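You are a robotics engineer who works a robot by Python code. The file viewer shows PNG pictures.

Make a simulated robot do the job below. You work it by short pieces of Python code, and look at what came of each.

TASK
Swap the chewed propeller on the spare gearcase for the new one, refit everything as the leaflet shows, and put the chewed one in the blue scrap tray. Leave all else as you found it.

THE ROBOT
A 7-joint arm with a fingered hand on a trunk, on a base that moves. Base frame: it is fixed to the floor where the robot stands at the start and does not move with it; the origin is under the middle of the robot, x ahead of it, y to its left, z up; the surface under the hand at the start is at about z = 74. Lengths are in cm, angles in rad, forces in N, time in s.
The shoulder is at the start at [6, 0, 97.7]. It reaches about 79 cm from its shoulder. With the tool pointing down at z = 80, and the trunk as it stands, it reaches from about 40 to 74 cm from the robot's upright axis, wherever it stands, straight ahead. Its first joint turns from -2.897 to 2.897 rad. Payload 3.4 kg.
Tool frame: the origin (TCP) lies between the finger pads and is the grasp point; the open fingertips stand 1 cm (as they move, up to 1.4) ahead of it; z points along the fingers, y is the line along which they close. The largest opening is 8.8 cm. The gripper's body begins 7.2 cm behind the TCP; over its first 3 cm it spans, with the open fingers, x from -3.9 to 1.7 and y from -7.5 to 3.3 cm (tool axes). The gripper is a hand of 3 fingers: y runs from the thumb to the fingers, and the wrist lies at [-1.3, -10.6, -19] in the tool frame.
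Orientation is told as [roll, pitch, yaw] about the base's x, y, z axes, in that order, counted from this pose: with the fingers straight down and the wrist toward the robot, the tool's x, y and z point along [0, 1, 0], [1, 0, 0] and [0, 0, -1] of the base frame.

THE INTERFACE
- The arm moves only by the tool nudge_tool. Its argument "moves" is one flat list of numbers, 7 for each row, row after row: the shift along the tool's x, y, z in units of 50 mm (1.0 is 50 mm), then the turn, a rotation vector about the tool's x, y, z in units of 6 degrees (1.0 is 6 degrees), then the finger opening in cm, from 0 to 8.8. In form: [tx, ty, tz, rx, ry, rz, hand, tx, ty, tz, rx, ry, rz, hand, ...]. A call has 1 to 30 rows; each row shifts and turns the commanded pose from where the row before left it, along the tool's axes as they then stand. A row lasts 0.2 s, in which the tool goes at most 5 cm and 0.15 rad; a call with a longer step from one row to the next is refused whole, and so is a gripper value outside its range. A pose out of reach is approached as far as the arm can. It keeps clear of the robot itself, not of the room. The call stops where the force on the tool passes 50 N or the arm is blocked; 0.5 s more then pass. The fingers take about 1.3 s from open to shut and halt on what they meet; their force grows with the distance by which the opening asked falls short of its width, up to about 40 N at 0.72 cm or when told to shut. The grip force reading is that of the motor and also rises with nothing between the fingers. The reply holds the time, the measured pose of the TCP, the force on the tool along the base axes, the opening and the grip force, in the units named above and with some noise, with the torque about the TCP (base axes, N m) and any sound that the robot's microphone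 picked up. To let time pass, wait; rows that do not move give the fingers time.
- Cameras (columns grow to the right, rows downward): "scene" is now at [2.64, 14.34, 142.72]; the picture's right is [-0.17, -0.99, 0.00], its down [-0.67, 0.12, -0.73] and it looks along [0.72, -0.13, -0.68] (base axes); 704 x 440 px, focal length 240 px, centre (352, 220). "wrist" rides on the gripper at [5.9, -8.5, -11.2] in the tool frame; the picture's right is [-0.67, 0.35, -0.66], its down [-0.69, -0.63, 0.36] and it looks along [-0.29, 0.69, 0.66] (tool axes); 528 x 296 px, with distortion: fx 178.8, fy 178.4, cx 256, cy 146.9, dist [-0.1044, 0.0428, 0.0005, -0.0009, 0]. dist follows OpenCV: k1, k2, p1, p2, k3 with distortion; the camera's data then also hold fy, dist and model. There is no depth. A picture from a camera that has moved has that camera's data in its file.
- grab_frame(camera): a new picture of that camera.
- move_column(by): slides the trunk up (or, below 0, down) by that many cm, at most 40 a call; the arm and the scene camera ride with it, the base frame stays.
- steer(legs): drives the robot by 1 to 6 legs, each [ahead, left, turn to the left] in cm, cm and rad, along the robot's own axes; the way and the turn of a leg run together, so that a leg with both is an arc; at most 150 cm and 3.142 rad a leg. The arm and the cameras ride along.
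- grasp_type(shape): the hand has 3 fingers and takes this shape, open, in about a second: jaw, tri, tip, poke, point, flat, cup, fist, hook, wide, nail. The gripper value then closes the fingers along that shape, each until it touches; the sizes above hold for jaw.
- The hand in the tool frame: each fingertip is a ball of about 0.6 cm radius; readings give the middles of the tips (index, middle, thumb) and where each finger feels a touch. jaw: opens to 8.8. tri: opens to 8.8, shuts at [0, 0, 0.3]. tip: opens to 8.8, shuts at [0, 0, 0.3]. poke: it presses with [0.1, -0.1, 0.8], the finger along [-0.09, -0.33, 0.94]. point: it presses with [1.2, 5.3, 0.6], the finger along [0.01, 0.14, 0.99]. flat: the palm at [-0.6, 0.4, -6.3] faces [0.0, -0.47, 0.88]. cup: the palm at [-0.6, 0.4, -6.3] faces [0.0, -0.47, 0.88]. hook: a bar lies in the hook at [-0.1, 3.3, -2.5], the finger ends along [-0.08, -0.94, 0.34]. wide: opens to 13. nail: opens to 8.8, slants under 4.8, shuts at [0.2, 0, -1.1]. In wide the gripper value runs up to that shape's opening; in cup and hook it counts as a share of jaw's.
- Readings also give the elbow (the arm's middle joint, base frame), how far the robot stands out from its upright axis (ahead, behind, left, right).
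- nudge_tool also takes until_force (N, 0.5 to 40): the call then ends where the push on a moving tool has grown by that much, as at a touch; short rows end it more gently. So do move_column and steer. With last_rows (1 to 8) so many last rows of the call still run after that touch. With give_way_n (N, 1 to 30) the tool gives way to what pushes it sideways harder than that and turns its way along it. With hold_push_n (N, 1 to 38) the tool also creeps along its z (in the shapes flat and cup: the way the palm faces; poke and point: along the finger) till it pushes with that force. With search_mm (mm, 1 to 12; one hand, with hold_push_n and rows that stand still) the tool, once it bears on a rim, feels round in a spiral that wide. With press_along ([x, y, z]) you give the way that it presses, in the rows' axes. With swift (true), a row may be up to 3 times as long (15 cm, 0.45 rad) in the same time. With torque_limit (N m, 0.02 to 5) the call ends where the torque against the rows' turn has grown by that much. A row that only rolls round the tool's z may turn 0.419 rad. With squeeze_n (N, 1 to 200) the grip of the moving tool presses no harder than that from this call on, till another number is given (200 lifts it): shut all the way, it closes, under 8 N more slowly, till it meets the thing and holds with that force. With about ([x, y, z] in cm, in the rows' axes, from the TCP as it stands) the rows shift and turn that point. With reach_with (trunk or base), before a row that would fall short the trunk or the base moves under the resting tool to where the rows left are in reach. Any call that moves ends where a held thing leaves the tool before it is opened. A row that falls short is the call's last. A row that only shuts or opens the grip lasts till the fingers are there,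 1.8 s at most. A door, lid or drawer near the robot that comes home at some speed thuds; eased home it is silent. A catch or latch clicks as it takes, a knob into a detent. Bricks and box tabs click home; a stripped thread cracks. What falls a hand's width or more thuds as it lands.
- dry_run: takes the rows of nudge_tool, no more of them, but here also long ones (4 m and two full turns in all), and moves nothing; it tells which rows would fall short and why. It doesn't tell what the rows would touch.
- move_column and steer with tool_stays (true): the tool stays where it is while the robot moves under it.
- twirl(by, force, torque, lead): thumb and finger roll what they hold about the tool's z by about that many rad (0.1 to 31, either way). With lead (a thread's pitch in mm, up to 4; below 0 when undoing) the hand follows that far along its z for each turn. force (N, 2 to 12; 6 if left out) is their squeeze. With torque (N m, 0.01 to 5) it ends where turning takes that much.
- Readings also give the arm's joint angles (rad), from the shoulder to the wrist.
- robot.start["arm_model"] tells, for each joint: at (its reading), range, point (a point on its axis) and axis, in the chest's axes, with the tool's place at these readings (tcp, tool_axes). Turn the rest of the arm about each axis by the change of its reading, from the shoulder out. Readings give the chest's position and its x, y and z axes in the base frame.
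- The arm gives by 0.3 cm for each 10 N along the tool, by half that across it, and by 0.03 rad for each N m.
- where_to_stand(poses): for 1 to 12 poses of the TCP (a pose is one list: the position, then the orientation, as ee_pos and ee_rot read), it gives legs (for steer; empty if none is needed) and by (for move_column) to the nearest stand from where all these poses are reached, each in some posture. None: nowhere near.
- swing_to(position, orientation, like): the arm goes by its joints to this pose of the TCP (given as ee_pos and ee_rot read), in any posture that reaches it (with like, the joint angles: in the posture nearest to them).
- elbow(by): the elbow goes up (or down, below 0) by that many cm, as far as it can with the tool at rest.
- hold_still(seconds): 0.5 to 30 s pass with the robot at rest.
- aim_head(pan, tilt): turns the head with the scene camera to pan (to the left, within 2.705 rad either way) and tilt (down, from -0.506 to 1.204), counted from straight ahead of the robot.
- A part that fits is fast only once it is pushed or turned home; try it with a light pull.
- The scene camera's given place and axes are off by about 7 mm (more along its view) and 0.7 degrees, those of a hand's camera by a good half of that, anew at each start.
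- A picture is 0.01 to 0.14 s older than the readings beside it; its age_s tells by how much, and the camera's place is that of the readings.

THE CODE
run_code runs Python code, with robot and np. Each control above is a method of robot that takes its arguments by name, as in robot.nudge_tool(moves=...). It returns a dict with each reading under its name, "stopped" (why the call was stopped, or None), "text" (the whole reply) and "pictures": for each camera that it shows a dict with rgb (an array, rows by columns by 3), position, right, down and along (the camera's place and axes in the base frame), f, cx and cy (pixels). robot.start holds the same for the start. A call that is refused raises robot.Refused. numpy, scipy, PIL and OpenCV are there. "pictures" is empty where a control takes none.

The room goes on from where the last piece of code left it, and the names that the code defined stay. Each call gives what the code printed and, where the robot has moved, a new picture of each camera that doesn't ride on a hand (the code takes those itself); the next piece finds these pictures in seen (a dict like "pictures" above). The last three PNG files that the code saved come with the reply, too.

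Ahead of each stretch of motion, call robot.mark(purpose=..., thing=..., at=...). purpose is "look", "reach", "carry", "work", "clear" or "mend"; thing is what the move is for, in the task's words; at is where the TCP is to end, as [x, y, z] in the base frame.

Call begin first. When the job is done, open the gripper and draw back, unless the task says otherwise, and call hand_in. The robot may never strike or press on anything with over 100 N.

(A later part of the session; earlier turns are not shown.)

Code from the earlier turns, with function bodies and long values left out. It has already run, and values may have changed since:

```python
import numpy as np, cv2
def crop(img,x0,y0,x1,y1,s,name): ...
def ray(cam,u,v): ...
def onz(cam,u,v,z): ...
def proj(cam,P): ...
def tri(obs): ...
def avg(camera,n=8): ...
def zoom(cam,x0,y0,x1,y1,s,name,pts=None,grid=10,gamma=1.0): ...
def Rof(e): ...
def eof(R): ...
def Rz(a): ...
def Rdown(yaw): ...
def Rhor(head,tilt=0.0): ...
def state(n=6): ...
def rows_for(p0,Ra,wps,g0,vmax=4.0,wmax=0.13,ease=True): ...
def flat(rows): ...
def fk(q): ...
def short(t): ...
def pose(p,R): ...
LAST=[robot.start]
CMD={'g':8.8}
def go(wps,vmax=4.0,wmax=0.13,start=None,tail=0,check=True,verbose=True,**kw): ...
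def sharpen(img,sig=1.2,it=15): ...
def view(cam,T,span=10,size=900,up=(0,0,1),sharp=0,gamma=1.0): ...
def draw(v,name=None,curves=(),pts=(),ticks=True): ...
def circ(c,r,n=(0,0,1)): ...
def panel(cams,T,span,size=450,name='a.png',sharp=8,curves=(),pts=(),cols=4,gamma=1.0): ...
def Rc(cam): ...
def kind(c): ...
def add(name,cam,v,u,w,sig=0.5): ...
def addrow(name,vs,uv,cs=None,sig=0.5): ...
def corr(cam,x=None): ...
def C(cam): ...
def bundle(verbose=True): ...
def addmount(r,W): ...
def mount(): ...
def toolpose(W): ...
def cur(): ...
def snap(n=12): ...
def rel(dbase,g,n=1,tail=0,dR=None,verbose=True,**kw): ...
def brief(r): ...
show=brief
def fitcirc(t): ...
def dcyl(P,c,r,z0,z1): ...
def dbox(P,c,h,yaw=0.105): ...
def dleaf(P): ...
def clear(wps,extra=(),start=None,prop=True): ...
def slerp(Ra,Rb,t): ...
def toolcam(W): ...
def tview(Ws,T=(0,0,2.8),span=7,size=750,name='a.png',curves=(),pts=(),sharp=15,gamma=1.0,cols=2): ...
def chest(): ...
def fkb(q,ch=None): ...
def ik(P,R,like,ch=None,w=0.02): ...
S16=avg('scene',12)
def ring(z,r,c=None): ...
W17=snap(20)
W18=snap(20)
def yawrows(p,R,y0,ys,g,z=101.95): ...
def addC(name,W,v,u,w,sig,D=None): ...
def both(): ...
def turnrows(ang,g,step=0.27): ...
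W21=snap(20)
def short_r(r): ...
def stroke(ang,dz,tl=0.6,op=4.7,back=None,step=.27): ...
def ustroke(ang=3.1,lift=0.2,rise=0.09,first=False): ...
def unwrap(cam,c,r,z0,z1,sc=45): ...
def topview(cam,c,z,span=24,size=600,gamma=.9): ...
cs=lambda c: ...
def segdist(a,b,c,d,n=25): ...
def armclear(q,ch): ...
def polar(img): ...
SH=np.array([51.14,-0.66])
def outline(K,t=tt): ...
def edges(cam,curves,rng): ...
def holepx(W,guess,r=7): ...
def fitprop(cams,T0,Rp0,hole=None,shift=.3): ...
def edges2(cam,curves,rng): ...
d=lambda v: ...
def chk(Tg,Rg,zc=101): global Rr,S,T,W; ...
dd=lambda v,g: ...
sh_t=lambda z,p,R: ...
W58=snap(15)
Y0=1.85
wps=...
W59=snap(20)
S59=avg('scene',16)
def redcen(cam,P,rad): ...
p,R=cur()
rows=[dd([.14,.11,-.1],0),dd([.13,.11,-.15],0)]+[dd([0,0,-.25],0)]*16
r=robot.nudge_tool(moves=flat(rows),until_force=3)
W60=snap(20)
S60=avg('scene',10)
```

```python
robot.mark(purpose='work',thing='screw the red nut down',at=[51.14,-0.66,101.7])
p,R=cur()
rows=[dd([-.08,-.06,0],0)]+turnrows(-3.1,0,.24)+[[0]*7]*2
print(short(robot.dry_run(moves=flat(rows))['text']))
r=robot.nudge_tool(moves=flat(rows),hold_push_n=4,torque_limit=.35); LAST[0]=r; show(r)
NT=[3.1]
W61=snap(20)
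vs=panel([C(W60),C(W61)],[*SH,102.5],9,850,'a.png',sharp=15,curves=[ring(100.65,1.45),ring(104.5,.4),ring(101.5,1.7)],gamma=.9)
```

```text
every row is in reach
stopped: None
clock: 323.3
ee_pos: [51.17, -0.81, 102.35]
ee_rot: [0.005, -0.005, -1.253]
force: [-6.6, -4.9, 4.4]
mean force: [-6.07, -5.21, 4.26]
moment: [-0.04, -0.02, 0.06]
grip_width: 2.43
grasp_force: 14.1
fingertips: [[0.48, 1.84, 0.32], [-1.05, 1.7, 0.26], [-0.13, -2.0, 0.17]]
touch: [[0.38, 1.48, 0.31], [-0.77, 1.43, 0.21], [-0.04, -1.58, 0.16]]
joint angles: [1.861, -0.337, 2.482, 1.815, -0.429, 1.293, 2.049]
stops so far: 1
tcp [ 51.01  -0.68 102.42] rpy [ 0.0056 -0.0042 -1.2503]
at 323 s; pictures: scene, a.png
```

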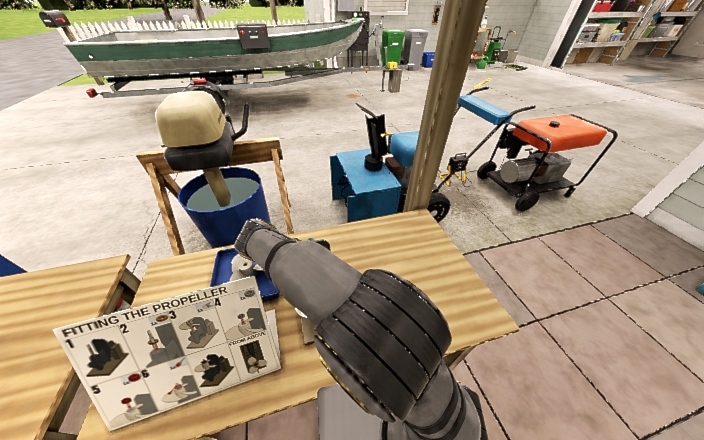

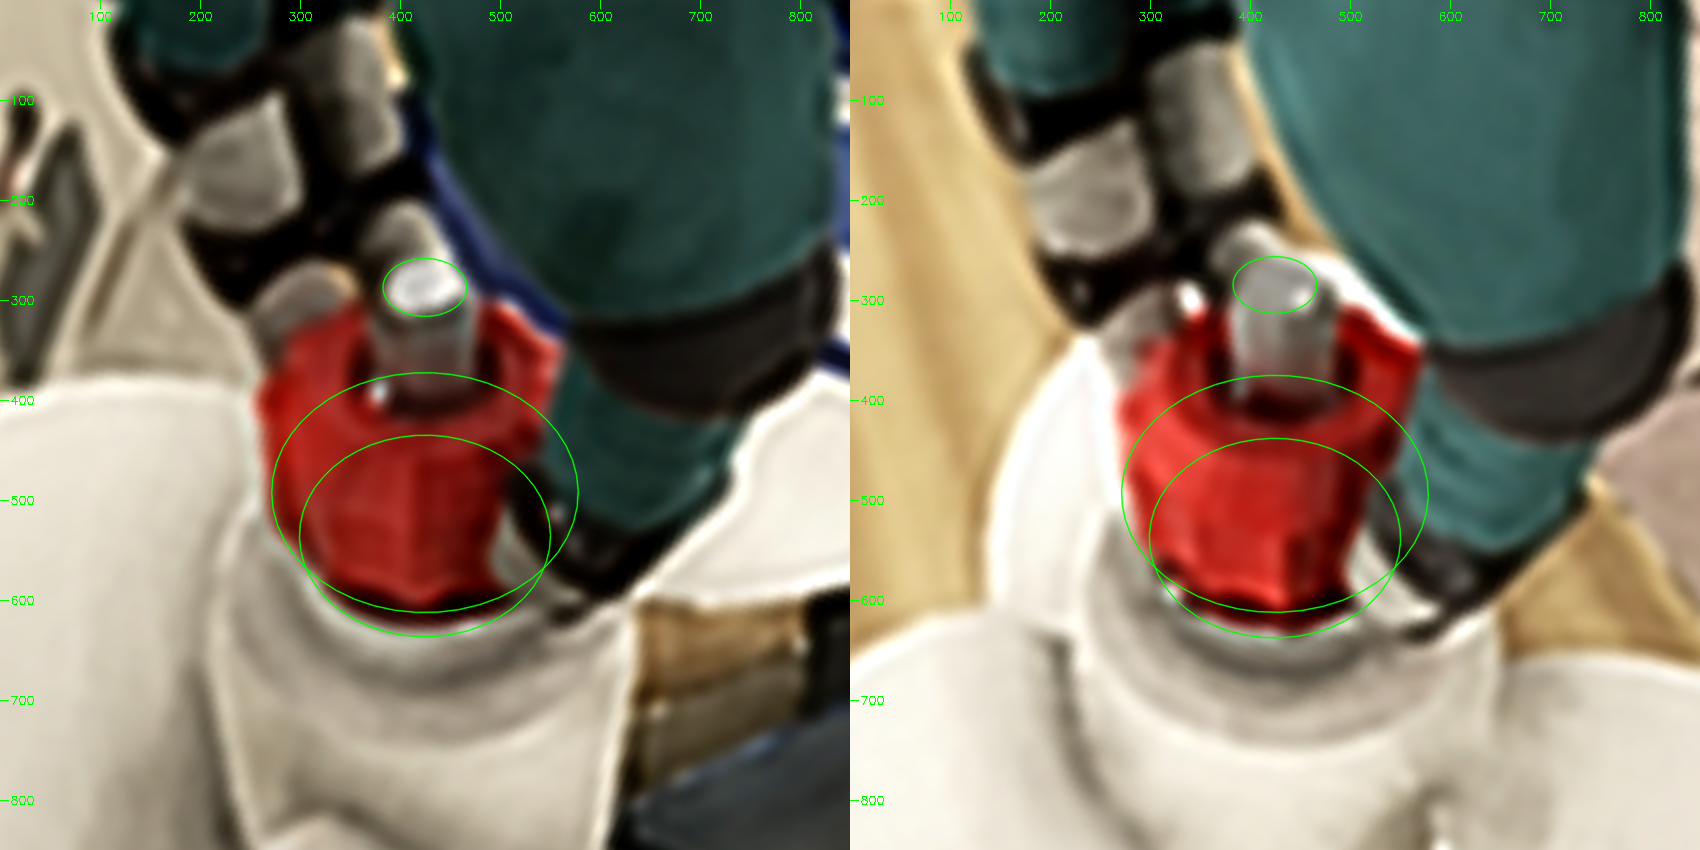

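```python
def tstroke(zg,ang=3.1,push=None,tl=.3,lift=0,step=.27,sq=16):
    op=4.7; p,R=both(); y=eof(R)[2]
    dv=np.array([SH[0]-p[0],SH[1]-p[1],zg-p[2]])*np.array([.5,.5,1])
    rows=[[0]*6+[op]]+[list(R.T@dv/5)+[0,0,0,op]]+turnrows(Y0-y,op,.39)+[[0]*6+[0]]
    t=robot.dry_run(moves=flat(rows+turnrows(-ang,0,step)))['text']
    if not t.startswith('every'): print('NOT RUN',short(t)); return None
    r=robot.nudge_tool(moves=flat(rows),squeeze_n=sq); LAST[0]=r
    if r['stopped']: short_r(r); return r
    z0=both()[0][2]
    kw=dict(hold_push_n=push) if push else {}
    tail=([[0,0,-lift/5,0,0,0,0]] if lift else [])+[[0]*7]*2
    r=robot.nudge_tool(moves=flat(turnrows(-ang,0,step)+tail),torque_limit=tl,**kw); LAST[0]=r; CMD['g']=0
    NT[0]+=Y0-r['ee_rot'][2]; print('grip z',round(z0,2),'turns',round(NT[0]/6.283,2),end=' '); short_r(r); return r
r=tstroke(102.45,push=3)
if r and not r['stopped']: r=tstroke(102.35,lift=.12)
print(LAST[0]['joint angles'])
W62=snap(20)
vs=panel([C(W61),C(W62)],[*SH,102.5],9,850,'a.png',sharp=15,curves=[ring(100.65,1.45),ring(104.5,.4),ring(101.5,1.7)],gamma=.9)
```

```text
grip z 102.47 turns 0.99 None t 331.9 pos [50.98, -0.84, 102.28] yaw -1.252 F [-5.95, -7.17, 3.09] M [-0.05, 0.01, 0.07] w 2.07 15.9 heard None
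grip z 102.28 turns 1.48 None t 341.3 pos [51.04, -0.86, 102.13] yaw -1.247 F [-7.28, -11.43, 0.28] M [-0.09, 0.03, -0.02] w 1.76 15.8 heard None
[1.581, -0.461, 2.119, 1.817, -0.253, 1.25, 1.904]
tcp [ 51.06  -0.86 102.31] rpy [-0.0015 -0.0039 -1.248 ]
at 341 s; pictures: scene, a.png
```

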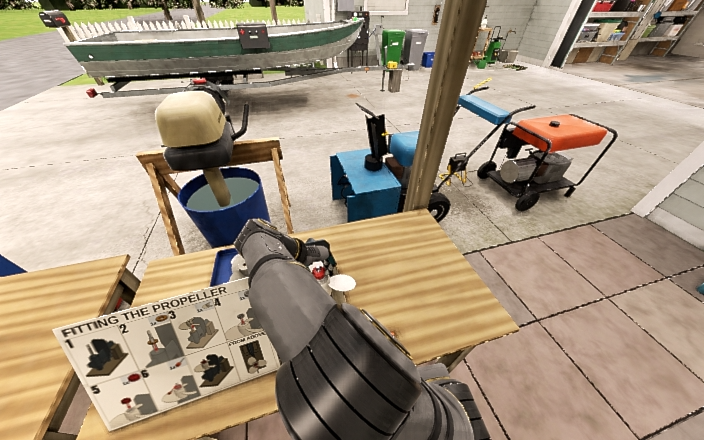

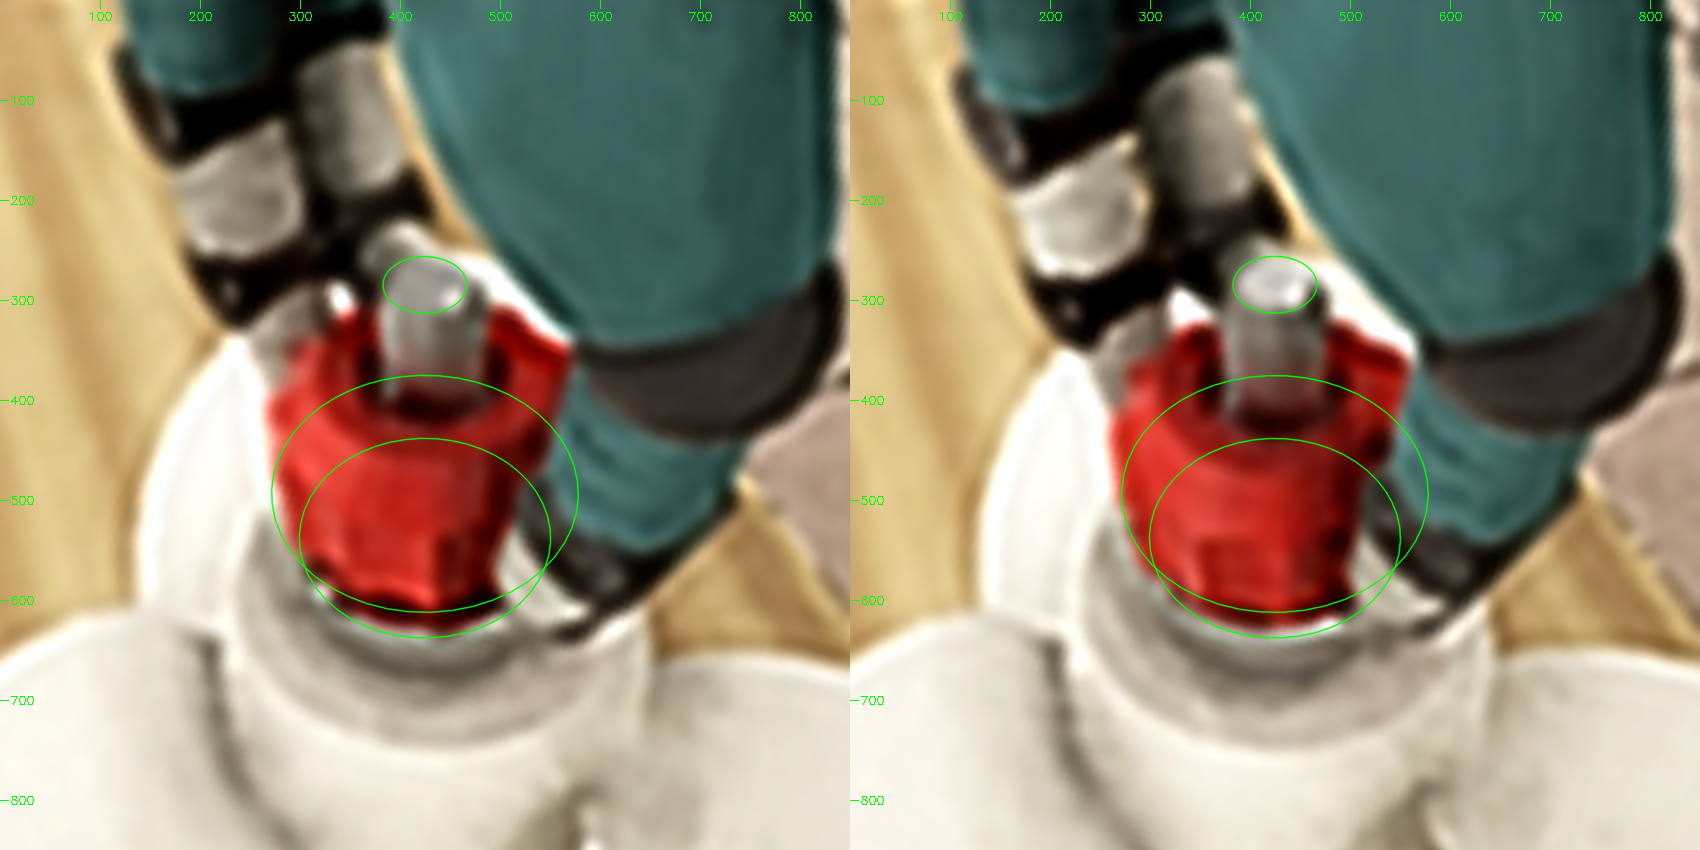

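```python
BIAS=np.zeros(2)
def tstroke(zg,ang=3.1,tl=.3,step=.27,sq=16):
    op=4.7; p,R=both(); y=eof(R)[2]
    rows=[[0]*6+[op]]+turnrows(Y0-y,op,.39)
    t=robot.dry_run(moves=flat(rows+turnrows(-ang,0,step)))['text']
    if not t.startswith('every'): print('NOT RUN',short(t)); return None
    r=robot.nudge_tool(moves=flat(rows)); LAST[0]=r
    if r['stopped']: short_r(r); return r
    p,R=both(); dv=np.array([SH[0]+BIAS[0]-p[0],SH[1]+BIAS[1]-p[1],zg-p[2]])
    r=robot.nudge_tool(moves=flat([list(R.T@dv/5)+[0,0,0,4.3],[0]*7]),squeeze_n=sq); LAST[0]=r
    print('at',p.round(2),'grip',both()[0].round(2),r['force'],fitcirc(r['fingertips'])[0].round(2))
    r=robot.nudge_tool(moves=flat(turnrows(-ang,0,step)+[[0]*7]*2),torque_limit=tl); LAST[0]=r; CMD['g']=0
    NT[0]+=Y0-r['ee_rot'][2]; print('   turns',round(NT[0]/6.283,2),end=' '); short_r(r); return r
for k in range(2):
    r=tstroke(102.25-.09*k)
    if r is None or r['stopped']: break
print(LAST[0]['joint angles'])
W63=snap(20)
vs=panel([C(W62),C(W63)],[*SH,102.5],9,850,'a.png',sharp=15,curves=[ring(100.65,1.45),ring(104.5,.4),ring(101.5,1.7)],gamma=.9)
```

```text
at [ 51.29  -0.46 102.3 ] grip [ 51.16  -0.68 102.27] [-0.3, 0.2, -0.3] [ 0.04 -0.11]
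   turns 1.97 None t 350.8 pos [51.12, -0.87, 102.29] yaw -1.243 F [-3.98, -1.83, 0.15] M [-0.03, -0.03, 0.02] w 2.24 16.1 heard None
at [ 51.14  -0.49 102.24] grip [ 51.22  -0.64 102.22] [1.8, 0.6, 0.3] [-0.08  0.08]
   turns 2.47 None t 359.5 pos [51.08, -0.79, 102.07] yaw -1.254 F [-3.74, 0.89, 1.3] M [0.02, 0.0, 0.06] w 2.37 16.0 heard None
[1.573, -0.464, 2.112, 1.822, -0.251, 1.244, 1.913]
tcp [ 51.02  -0.73 102.13] rpy [ 0.0041 -0.0089 -1.2543]
at 359 s; pictures: scene, a.png
```

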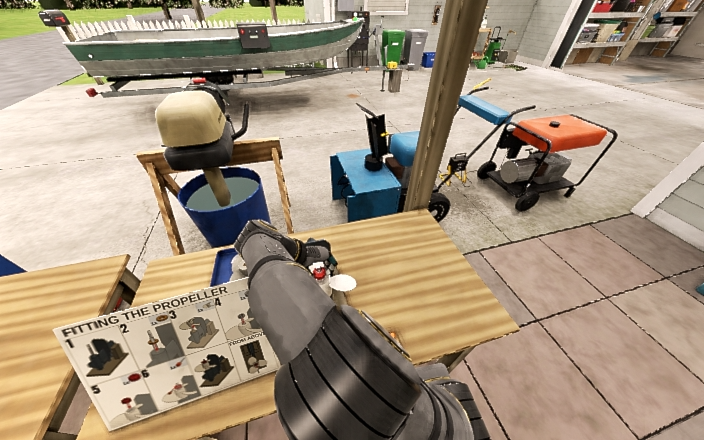

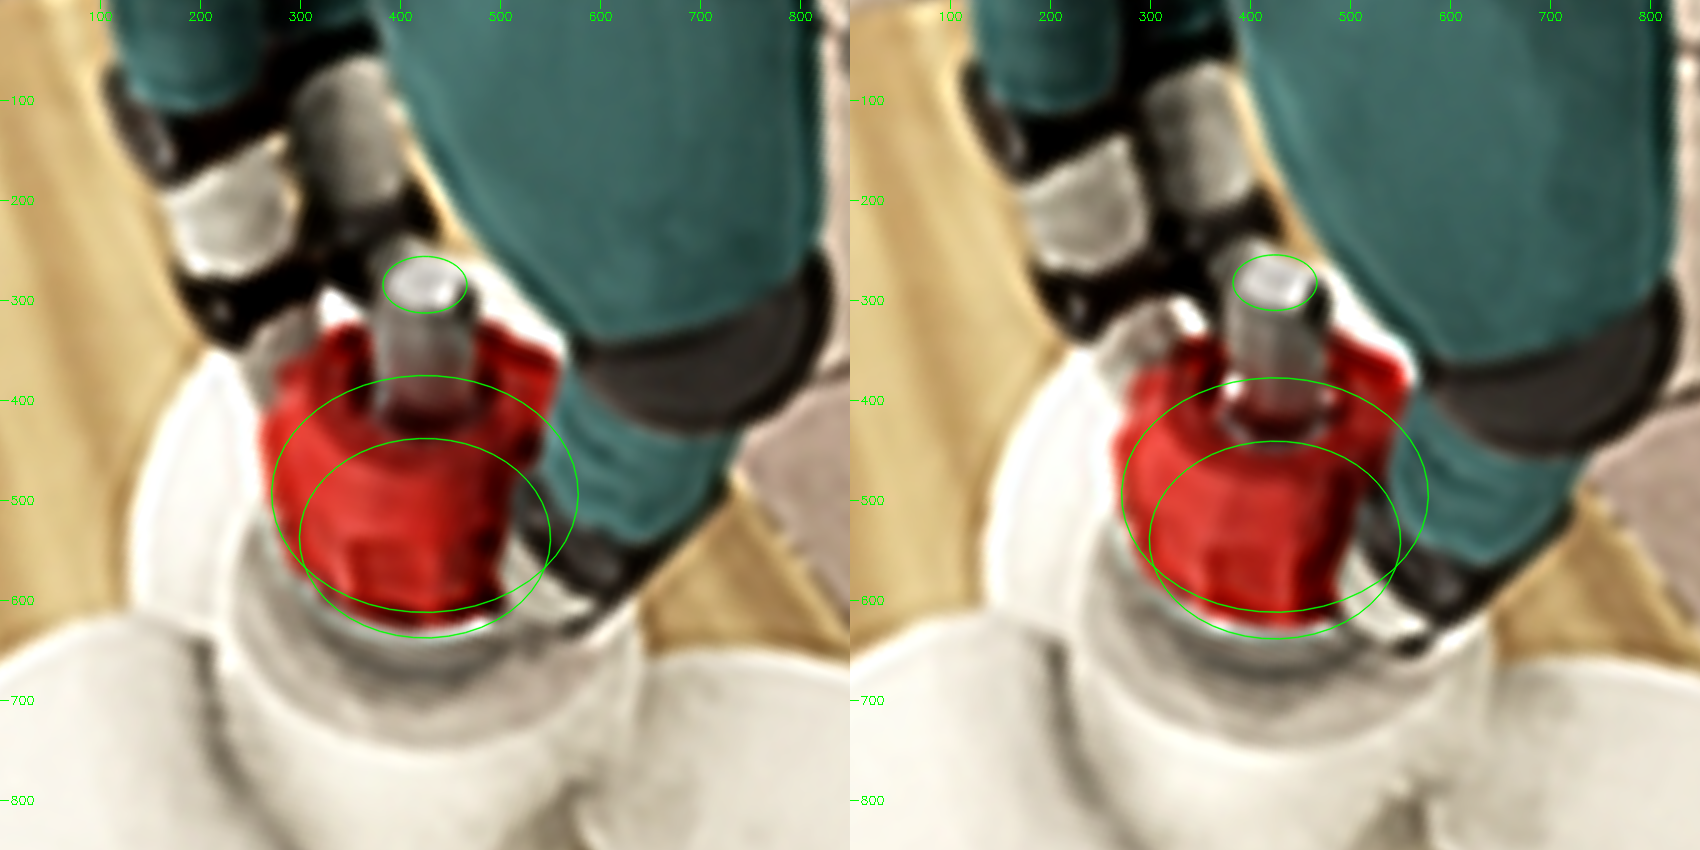

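```python
BIAS=np.array([-0.04,0.0])
for k in range(2,8):
    r=tstroke(max(102.25-.085*k,101.78),step=(.27 if NT[0]<3.4*6.283 else .2))
    if r is None or r['stopped'] or abs(r['moment'][2])>.2 or r.get('heard'): break
show(LAST[0])
W64=snap(20)
vs=panel([C(W63),C(W64)],[*SH,102.5],9,850,'a.png',sharp=15,curves=[ring(100.65,1.45),ring(104.5,.4),ring(100.9,1.7)],gamma=.9)
```

```text
at [ 51.2   -0.79 102.19] grip [ 51.03  -0.54 102.12] [0.3, 0.9, -0.1] [-0.24 -0.15]
   turns 2.96 None t 368.7 pos [51.08, -0.77, 102.0] yaw -1.252 F [1.58, -3.5, -0.06] M [0.0, -0.04, 0.04] w 2.35 16.0 heard None
at [ 51.13  -0.61 102.14] grip [ 51.16  -0.65 101.96] [0.6, 0.9, 1.2] [ 0.01 -0.14]
   turns 3.45 None t 378.3 pos [51.03, -0.85, 102.01] yaw -1.252 F [-0.43, -3.0, 0.01] M [-0.05, 0.02, 0.02] w 2.37 15.9 heard None
at [ 51.08  -0.75 101.95] grip [ 51.17  -0.56 101.91] [0.2, 1.0, 0.1] [-0.   -0.22]
   turns 3.95 None t 387.6 pos [51.2, -0.92, 101.87] yaw -1.239 F [2.11, -4.99, 0.03] M [-0.08, -0.05, 0.19] w 2.33 15.9 heard None
at [ 51.08  -0.57 102.01] grip [ 51.12  -0.62 101.76] [-0.3, 1.2, 0.7] [-0.13 -0.24]
   turns 4.06 stopped in row 5: the torque grew by the amount asked; the commanded pose is now the measured one t 396.7 pos [50.59, -0.36, 101.85] yaw 1.122 F [-3.7, 1.6, 0.4] M [0.02, 0.0, 0.29] w 2.32 16.6 heard None
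stopped: stopped in row 5: the torque grew by the amount asked; the commanded pose is now the measured one
clock: 396.7
ee_pos: [50.59, -0.36, 101.85]
ee_rot: [0.004, -0.001, 1.122]
force: [-3.7, 1.6, 0.4]
moment: [0.02, 0.0, 0.29]
grip_width: 2.32
grasp_force: 16.6
fingertips: [[0.61, 1.41, 0.31], [-1.02, 1.77, 0.43], [-0.28, -2.04, 0.2]]
touch: [[0.43, 1.28, 0.35], [-0.99, 1.39, 0.36], [-0.33, -1.74, 0.17]]
joint angles: [1.147, 1.124, 1.799, 2.175, -1.025, 0.848, -0.08]
stops so far: 1
stopped in row 5: the torque grew by the amount asked; the commanded pose is now the measured one
tcp [ 50.76  -0.34 101.63] rpy [ 0.0051 -0.0024  1.1213]
at 397 s; pictures: scene, a.png
```

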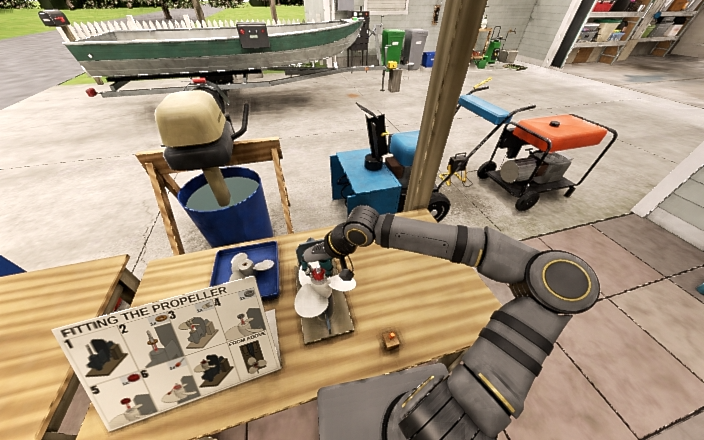

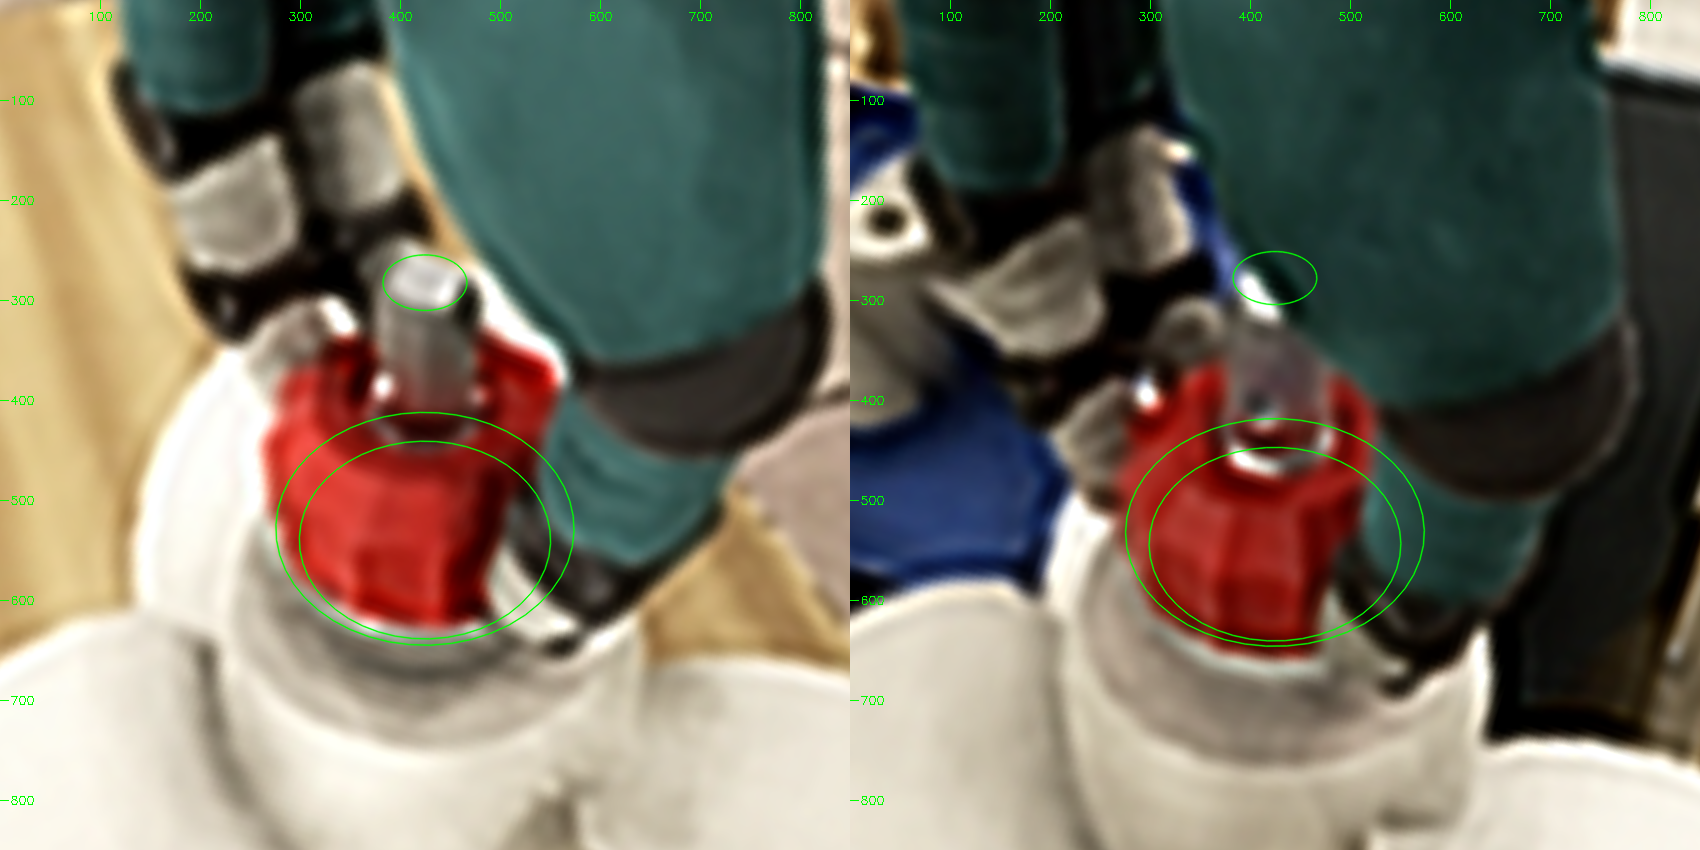

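```python
import inspect
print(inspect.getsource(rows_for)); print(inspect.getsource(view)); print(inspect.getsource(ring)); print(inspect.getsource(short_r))
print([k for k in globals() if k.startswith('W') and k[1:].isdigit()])
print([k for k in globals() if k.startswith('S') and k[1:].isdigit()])
Wn=snap(16)
for k in ['W16','W17','W18','W19','W20','W21','W22','W23']:
    if k in globals():
        W=globals()[k]; print(k,W['tcp'][0].round(2) if 'tcp' in W else None, eof(W['tcp'][1]).round(2) if 'tcp' in W else None)
```

```text
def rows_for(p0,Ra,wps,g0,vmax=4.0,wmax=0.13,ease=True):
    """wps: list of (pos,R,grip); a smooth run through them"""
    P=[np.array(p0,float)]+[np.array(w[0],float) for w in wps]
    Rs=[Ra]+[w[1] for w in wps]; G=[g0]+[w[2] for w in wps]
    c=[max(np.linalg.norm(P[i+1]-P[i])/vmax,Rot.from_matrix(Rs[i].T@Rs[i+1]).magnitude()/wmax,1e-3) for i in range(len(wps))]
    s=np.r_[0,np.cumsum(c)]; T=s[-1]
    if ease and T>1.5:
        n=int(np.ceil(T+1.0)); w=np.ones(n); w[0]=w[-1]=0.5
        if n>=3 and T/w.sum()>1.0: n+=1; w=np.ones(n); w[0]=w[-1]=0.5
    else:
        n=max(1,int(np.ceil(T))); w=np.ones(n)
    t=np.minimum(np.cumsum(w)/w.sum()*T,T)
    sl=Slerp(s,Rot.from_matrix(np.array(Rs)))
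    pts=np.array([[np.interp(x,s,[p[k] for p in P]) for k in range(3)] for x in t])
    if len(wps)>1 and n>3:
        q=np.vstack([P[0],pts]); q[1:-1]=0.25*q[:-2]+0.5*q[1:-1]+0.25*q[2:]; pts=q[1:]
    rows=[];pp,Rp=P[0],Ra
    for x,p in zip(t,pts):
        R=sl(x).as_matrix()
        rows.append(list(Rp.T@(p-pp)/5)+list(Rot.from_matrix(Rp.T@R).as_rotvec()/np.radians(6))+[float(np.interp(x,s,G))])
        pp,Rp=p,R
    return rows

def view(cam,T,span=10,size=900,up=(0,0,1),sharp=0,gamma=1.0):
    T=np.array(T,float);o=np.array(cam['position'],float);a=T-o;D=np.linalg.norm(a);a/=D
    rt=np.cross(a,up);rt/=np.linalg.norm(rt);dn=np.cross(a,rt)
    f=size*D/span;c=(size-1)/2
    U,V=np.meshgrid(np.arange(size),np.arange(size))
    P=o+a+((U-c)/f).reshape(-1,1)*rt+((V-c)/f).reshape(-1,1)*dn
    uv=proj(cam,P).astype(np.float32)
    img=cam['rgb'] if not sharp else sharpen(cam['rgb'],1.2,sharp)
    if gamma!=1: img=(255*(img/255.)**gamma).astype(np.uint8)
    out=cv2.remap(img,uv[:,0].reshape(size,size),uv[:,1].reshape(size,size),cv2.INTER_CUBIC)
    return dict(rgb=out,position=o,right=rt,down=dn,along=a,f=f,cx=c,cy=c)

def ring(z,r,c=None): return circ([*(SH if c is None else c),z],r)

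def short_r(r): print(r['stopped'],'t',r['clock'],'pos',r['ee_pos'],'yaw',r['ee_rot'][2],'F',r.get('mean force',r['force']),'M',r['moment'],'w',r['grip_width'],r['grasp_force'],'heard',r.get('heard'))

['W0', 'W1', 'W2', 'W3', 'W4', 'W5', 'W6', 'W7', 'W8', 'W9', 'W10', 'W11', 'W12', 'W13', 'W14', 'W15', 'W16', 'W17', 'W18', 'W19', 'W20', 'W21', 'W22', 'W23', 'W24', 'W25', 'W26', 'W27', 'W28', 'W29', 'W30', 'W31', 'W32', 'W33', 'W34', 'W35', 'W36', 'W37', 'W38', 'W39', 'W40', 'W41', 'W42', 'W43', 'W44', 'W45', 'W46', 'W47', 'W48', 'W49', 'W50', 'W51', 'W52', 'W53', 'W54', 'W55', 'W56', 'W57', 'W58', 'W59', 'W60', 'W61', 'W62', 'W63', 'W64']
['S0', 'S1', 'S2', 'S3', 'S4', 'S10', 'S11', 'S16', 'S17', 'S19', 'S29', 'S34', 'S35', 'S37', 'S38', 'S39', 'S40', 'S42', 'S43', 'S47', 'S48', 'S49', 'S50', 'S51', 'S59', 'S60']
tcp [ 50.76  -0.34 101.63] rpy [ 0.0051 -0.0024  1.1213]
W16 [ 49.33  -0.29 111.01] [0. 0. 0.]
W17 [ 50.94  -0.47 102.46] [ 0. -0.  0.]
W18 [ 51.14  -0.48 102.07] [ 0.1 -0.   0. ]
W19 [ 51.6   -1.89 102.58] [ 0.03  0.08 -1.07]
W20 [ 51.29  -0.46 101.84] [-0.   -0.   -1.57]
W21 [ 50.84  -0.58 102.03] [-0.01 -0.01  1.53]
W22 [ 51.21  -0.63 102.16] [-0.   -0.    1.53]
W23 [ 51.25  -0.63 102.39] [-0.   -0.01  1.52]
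at 397 s; pictures: none, as the robot has not moved
```

```python
vs=panel([W17,W18,W21,Wn],[*SH,102.2],7,size=600,name='a.png',cols=2,sharp=10)
vs=panel([W17,W18,W21,Wn],[*SH,102.2],7,size=600,name='b.png',cols=2,sharp=10,curves=[ring(104.5,.5),ring(102.55,.6),ring(100.65,1.5)])
Sn=avg('scene',12)
panel([C(S16) if 'position' in S16 else S16, C(Sn)],[*SH,101],14,size=600,name='c.png',cols=2)
```

```text
at 397 s; pictures: a.png, b.png, c.png
```

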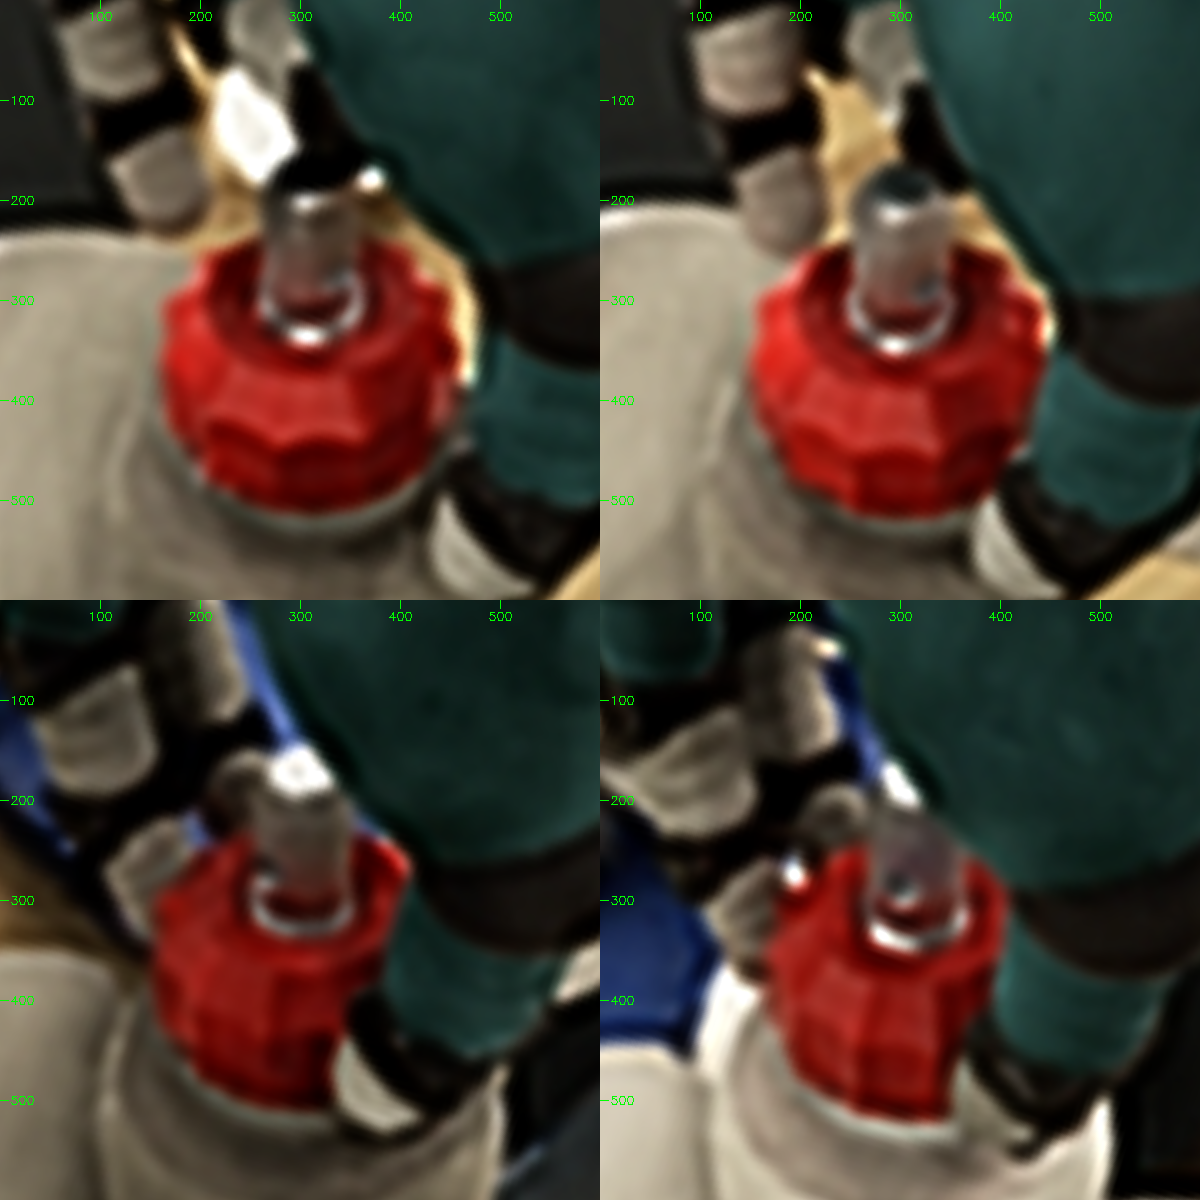

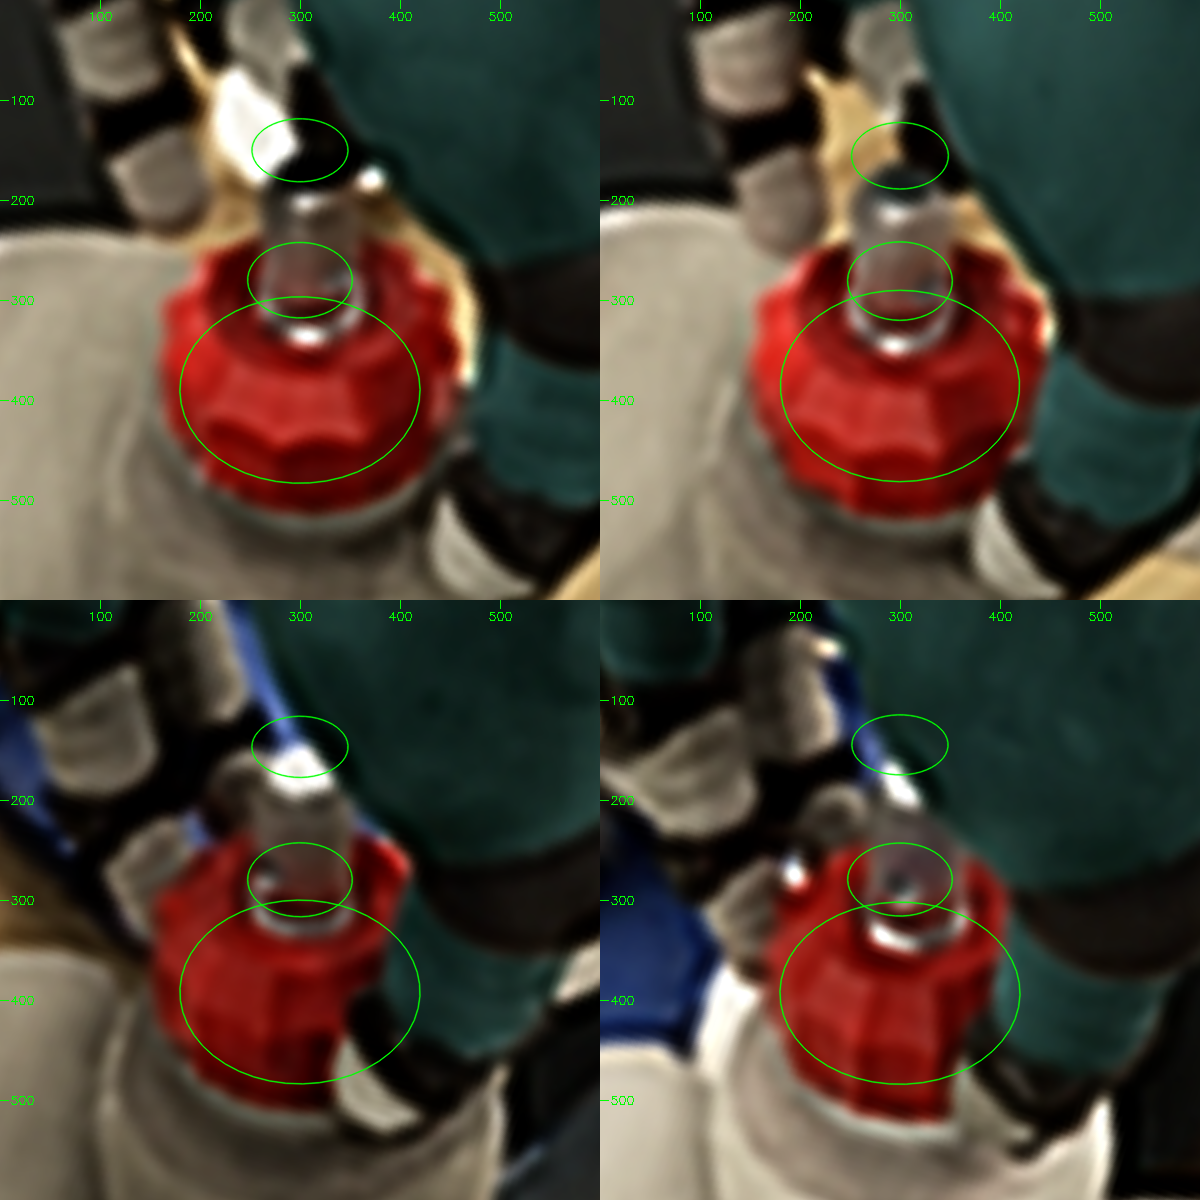

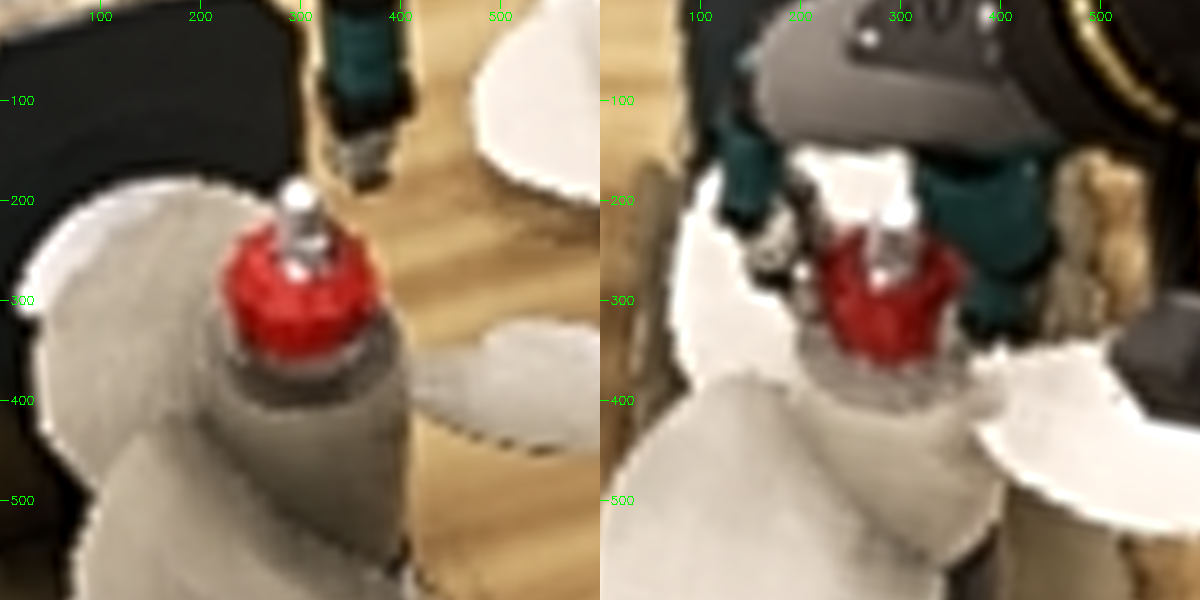

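```python
robot.mark(purpose='work',thing='nut',at=[50.7,-0.4,101.8])
p,R=both()
c=fitcirc(LAST[0]['fingertips'])[0]; print('grip centre in tool',c, 'SH in tool',(R.T@(np.array([*SH,p[2]])-p)).round(2))
ab=R.T@(np.array([*SH,p[2]])-p)
rows=[[0,0,0,0,0,0.04/np.radians(6),0] for i in range(12)]+[[0]*7]*2
r=robot.nudge_tool(moves=flat(rows),torque_limit=0.18,squeeze_n=24,about=[float(ab[0]),float(ab[1]),0.0]); LAST[0]=r
brief(r)
Wn2=snap(12)
vs=panel([Wn,Wn2],[*SH,102.2],7,size=600,name='a.png',cols=2,sharp=10)
```

```text
grip centre in tool [-0.58311235 -0.1220087 ] SH in tool [-0.55 -0.08 -0.  ]
stopped: stopped in row 4: the torque grew by the amount asked; the commanded pose is now the measured one
clock: 398.0
ee_pos: [50.75, -0.31, 101.65]
ee_rot: [0.002, -0.002, 1.048]
force: [-1.3, 1.5, 0.5]
moment: [0.0, 0.0, 0.43]
grip_width: 2.05
grasp_force: 24.2
fingertips: [[0.47, 1.27, 0.28], [-1.04, 1.74, 0.4], [-0.28, -2.04, 0.2]]
touch: [[0.31, 1.19, 0.33], [-0.99, 1.59, 0.27], [-0.31, -1.68, 0.09]]
joint angles: [1.169, 1.072, 1.805, 2.204, -1.042, 0.803, 0.017]
stops so far: 1
stopped in row 4: the torque grew by the amount asked; the commanded pose is now the measured one
tcp [ 50.65  -0.07 101.58] rpy [ 0.0048 -0.0031  1.0506]
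at 398 s; pictures: scene, a.png
```

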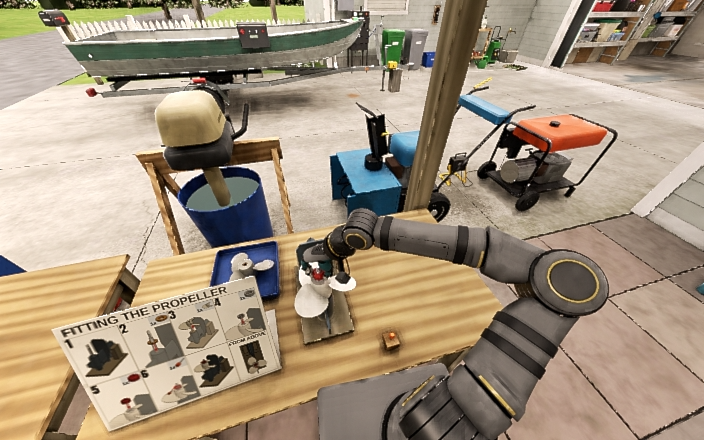

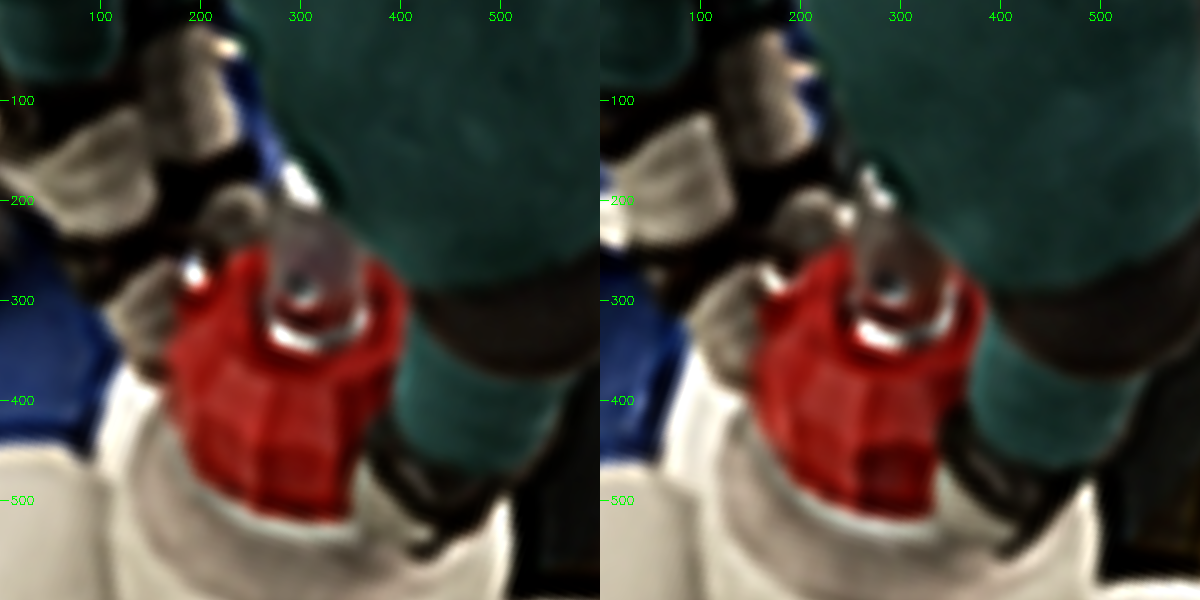

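```python
robot.mark(purpose='clear',thing='nut',at=[48,-6,111])
p,R=both(); print(p)
CMD['g']=4.7
wps=[(p+[0.15,-0.15,5.6],R,4.7),([50.2,-2,109.5],Rdown(0.75),4.4),([48,-6,111],Rdown(0.0),4.0)]
rows=[[0]*6+[4.7]]+rows_for(p,R,wps,4.7,vmax=3.0,wmax=.14)
print(len(rows)); t=robot.dry_run(moves=flat(rows))['text']; print(t)
if t.startswith('every'):
    r=robot.nudge_tool(moves=flat(rows)); LAST[0]=r; CMD['g']=4.0; brief(r)
    W65=snap(12); S65=avg('scene',12)
    panel([W65,C(S65)],[*SH,101.5],12,size=600,name='a.png',cols=2,sharp=10)
```

```text
[ 50.70000057  -0.18992779 101.61372252]
12
every row is in reach
fingertips at the last pose, as now bent (base frame): [[49.4, -5.6, 110.7], [49.9, -7.1, 110.7], [46.0, -6.4, 110.8]]
stopped: None
clock: 402.0
ee_pos: [48.12, -6.02, 111.12]
ee_rot: [0.001, 0.001, -0.006]
force: [0.4, 0.6, 0.0]
moment: [0.01, -0.01, 0.02]
grip_width: 4.08
grasp_force: 0.1
fingertips: [[0.52, 2.55, 0.31], [-1.01, 2.6, 0.33], [-0.01, -2.73, 0.23]]
joint angles: [1.688, 0.693, 2.423, 2.279, -1.014, 1.089, 1.115]
stops so far: 1
tcp [ 48.09  -6.03 111.04] rpy [ 0.0009 -0.0008 -0.0067]
at 402 s; pictures: scene, a.png
```

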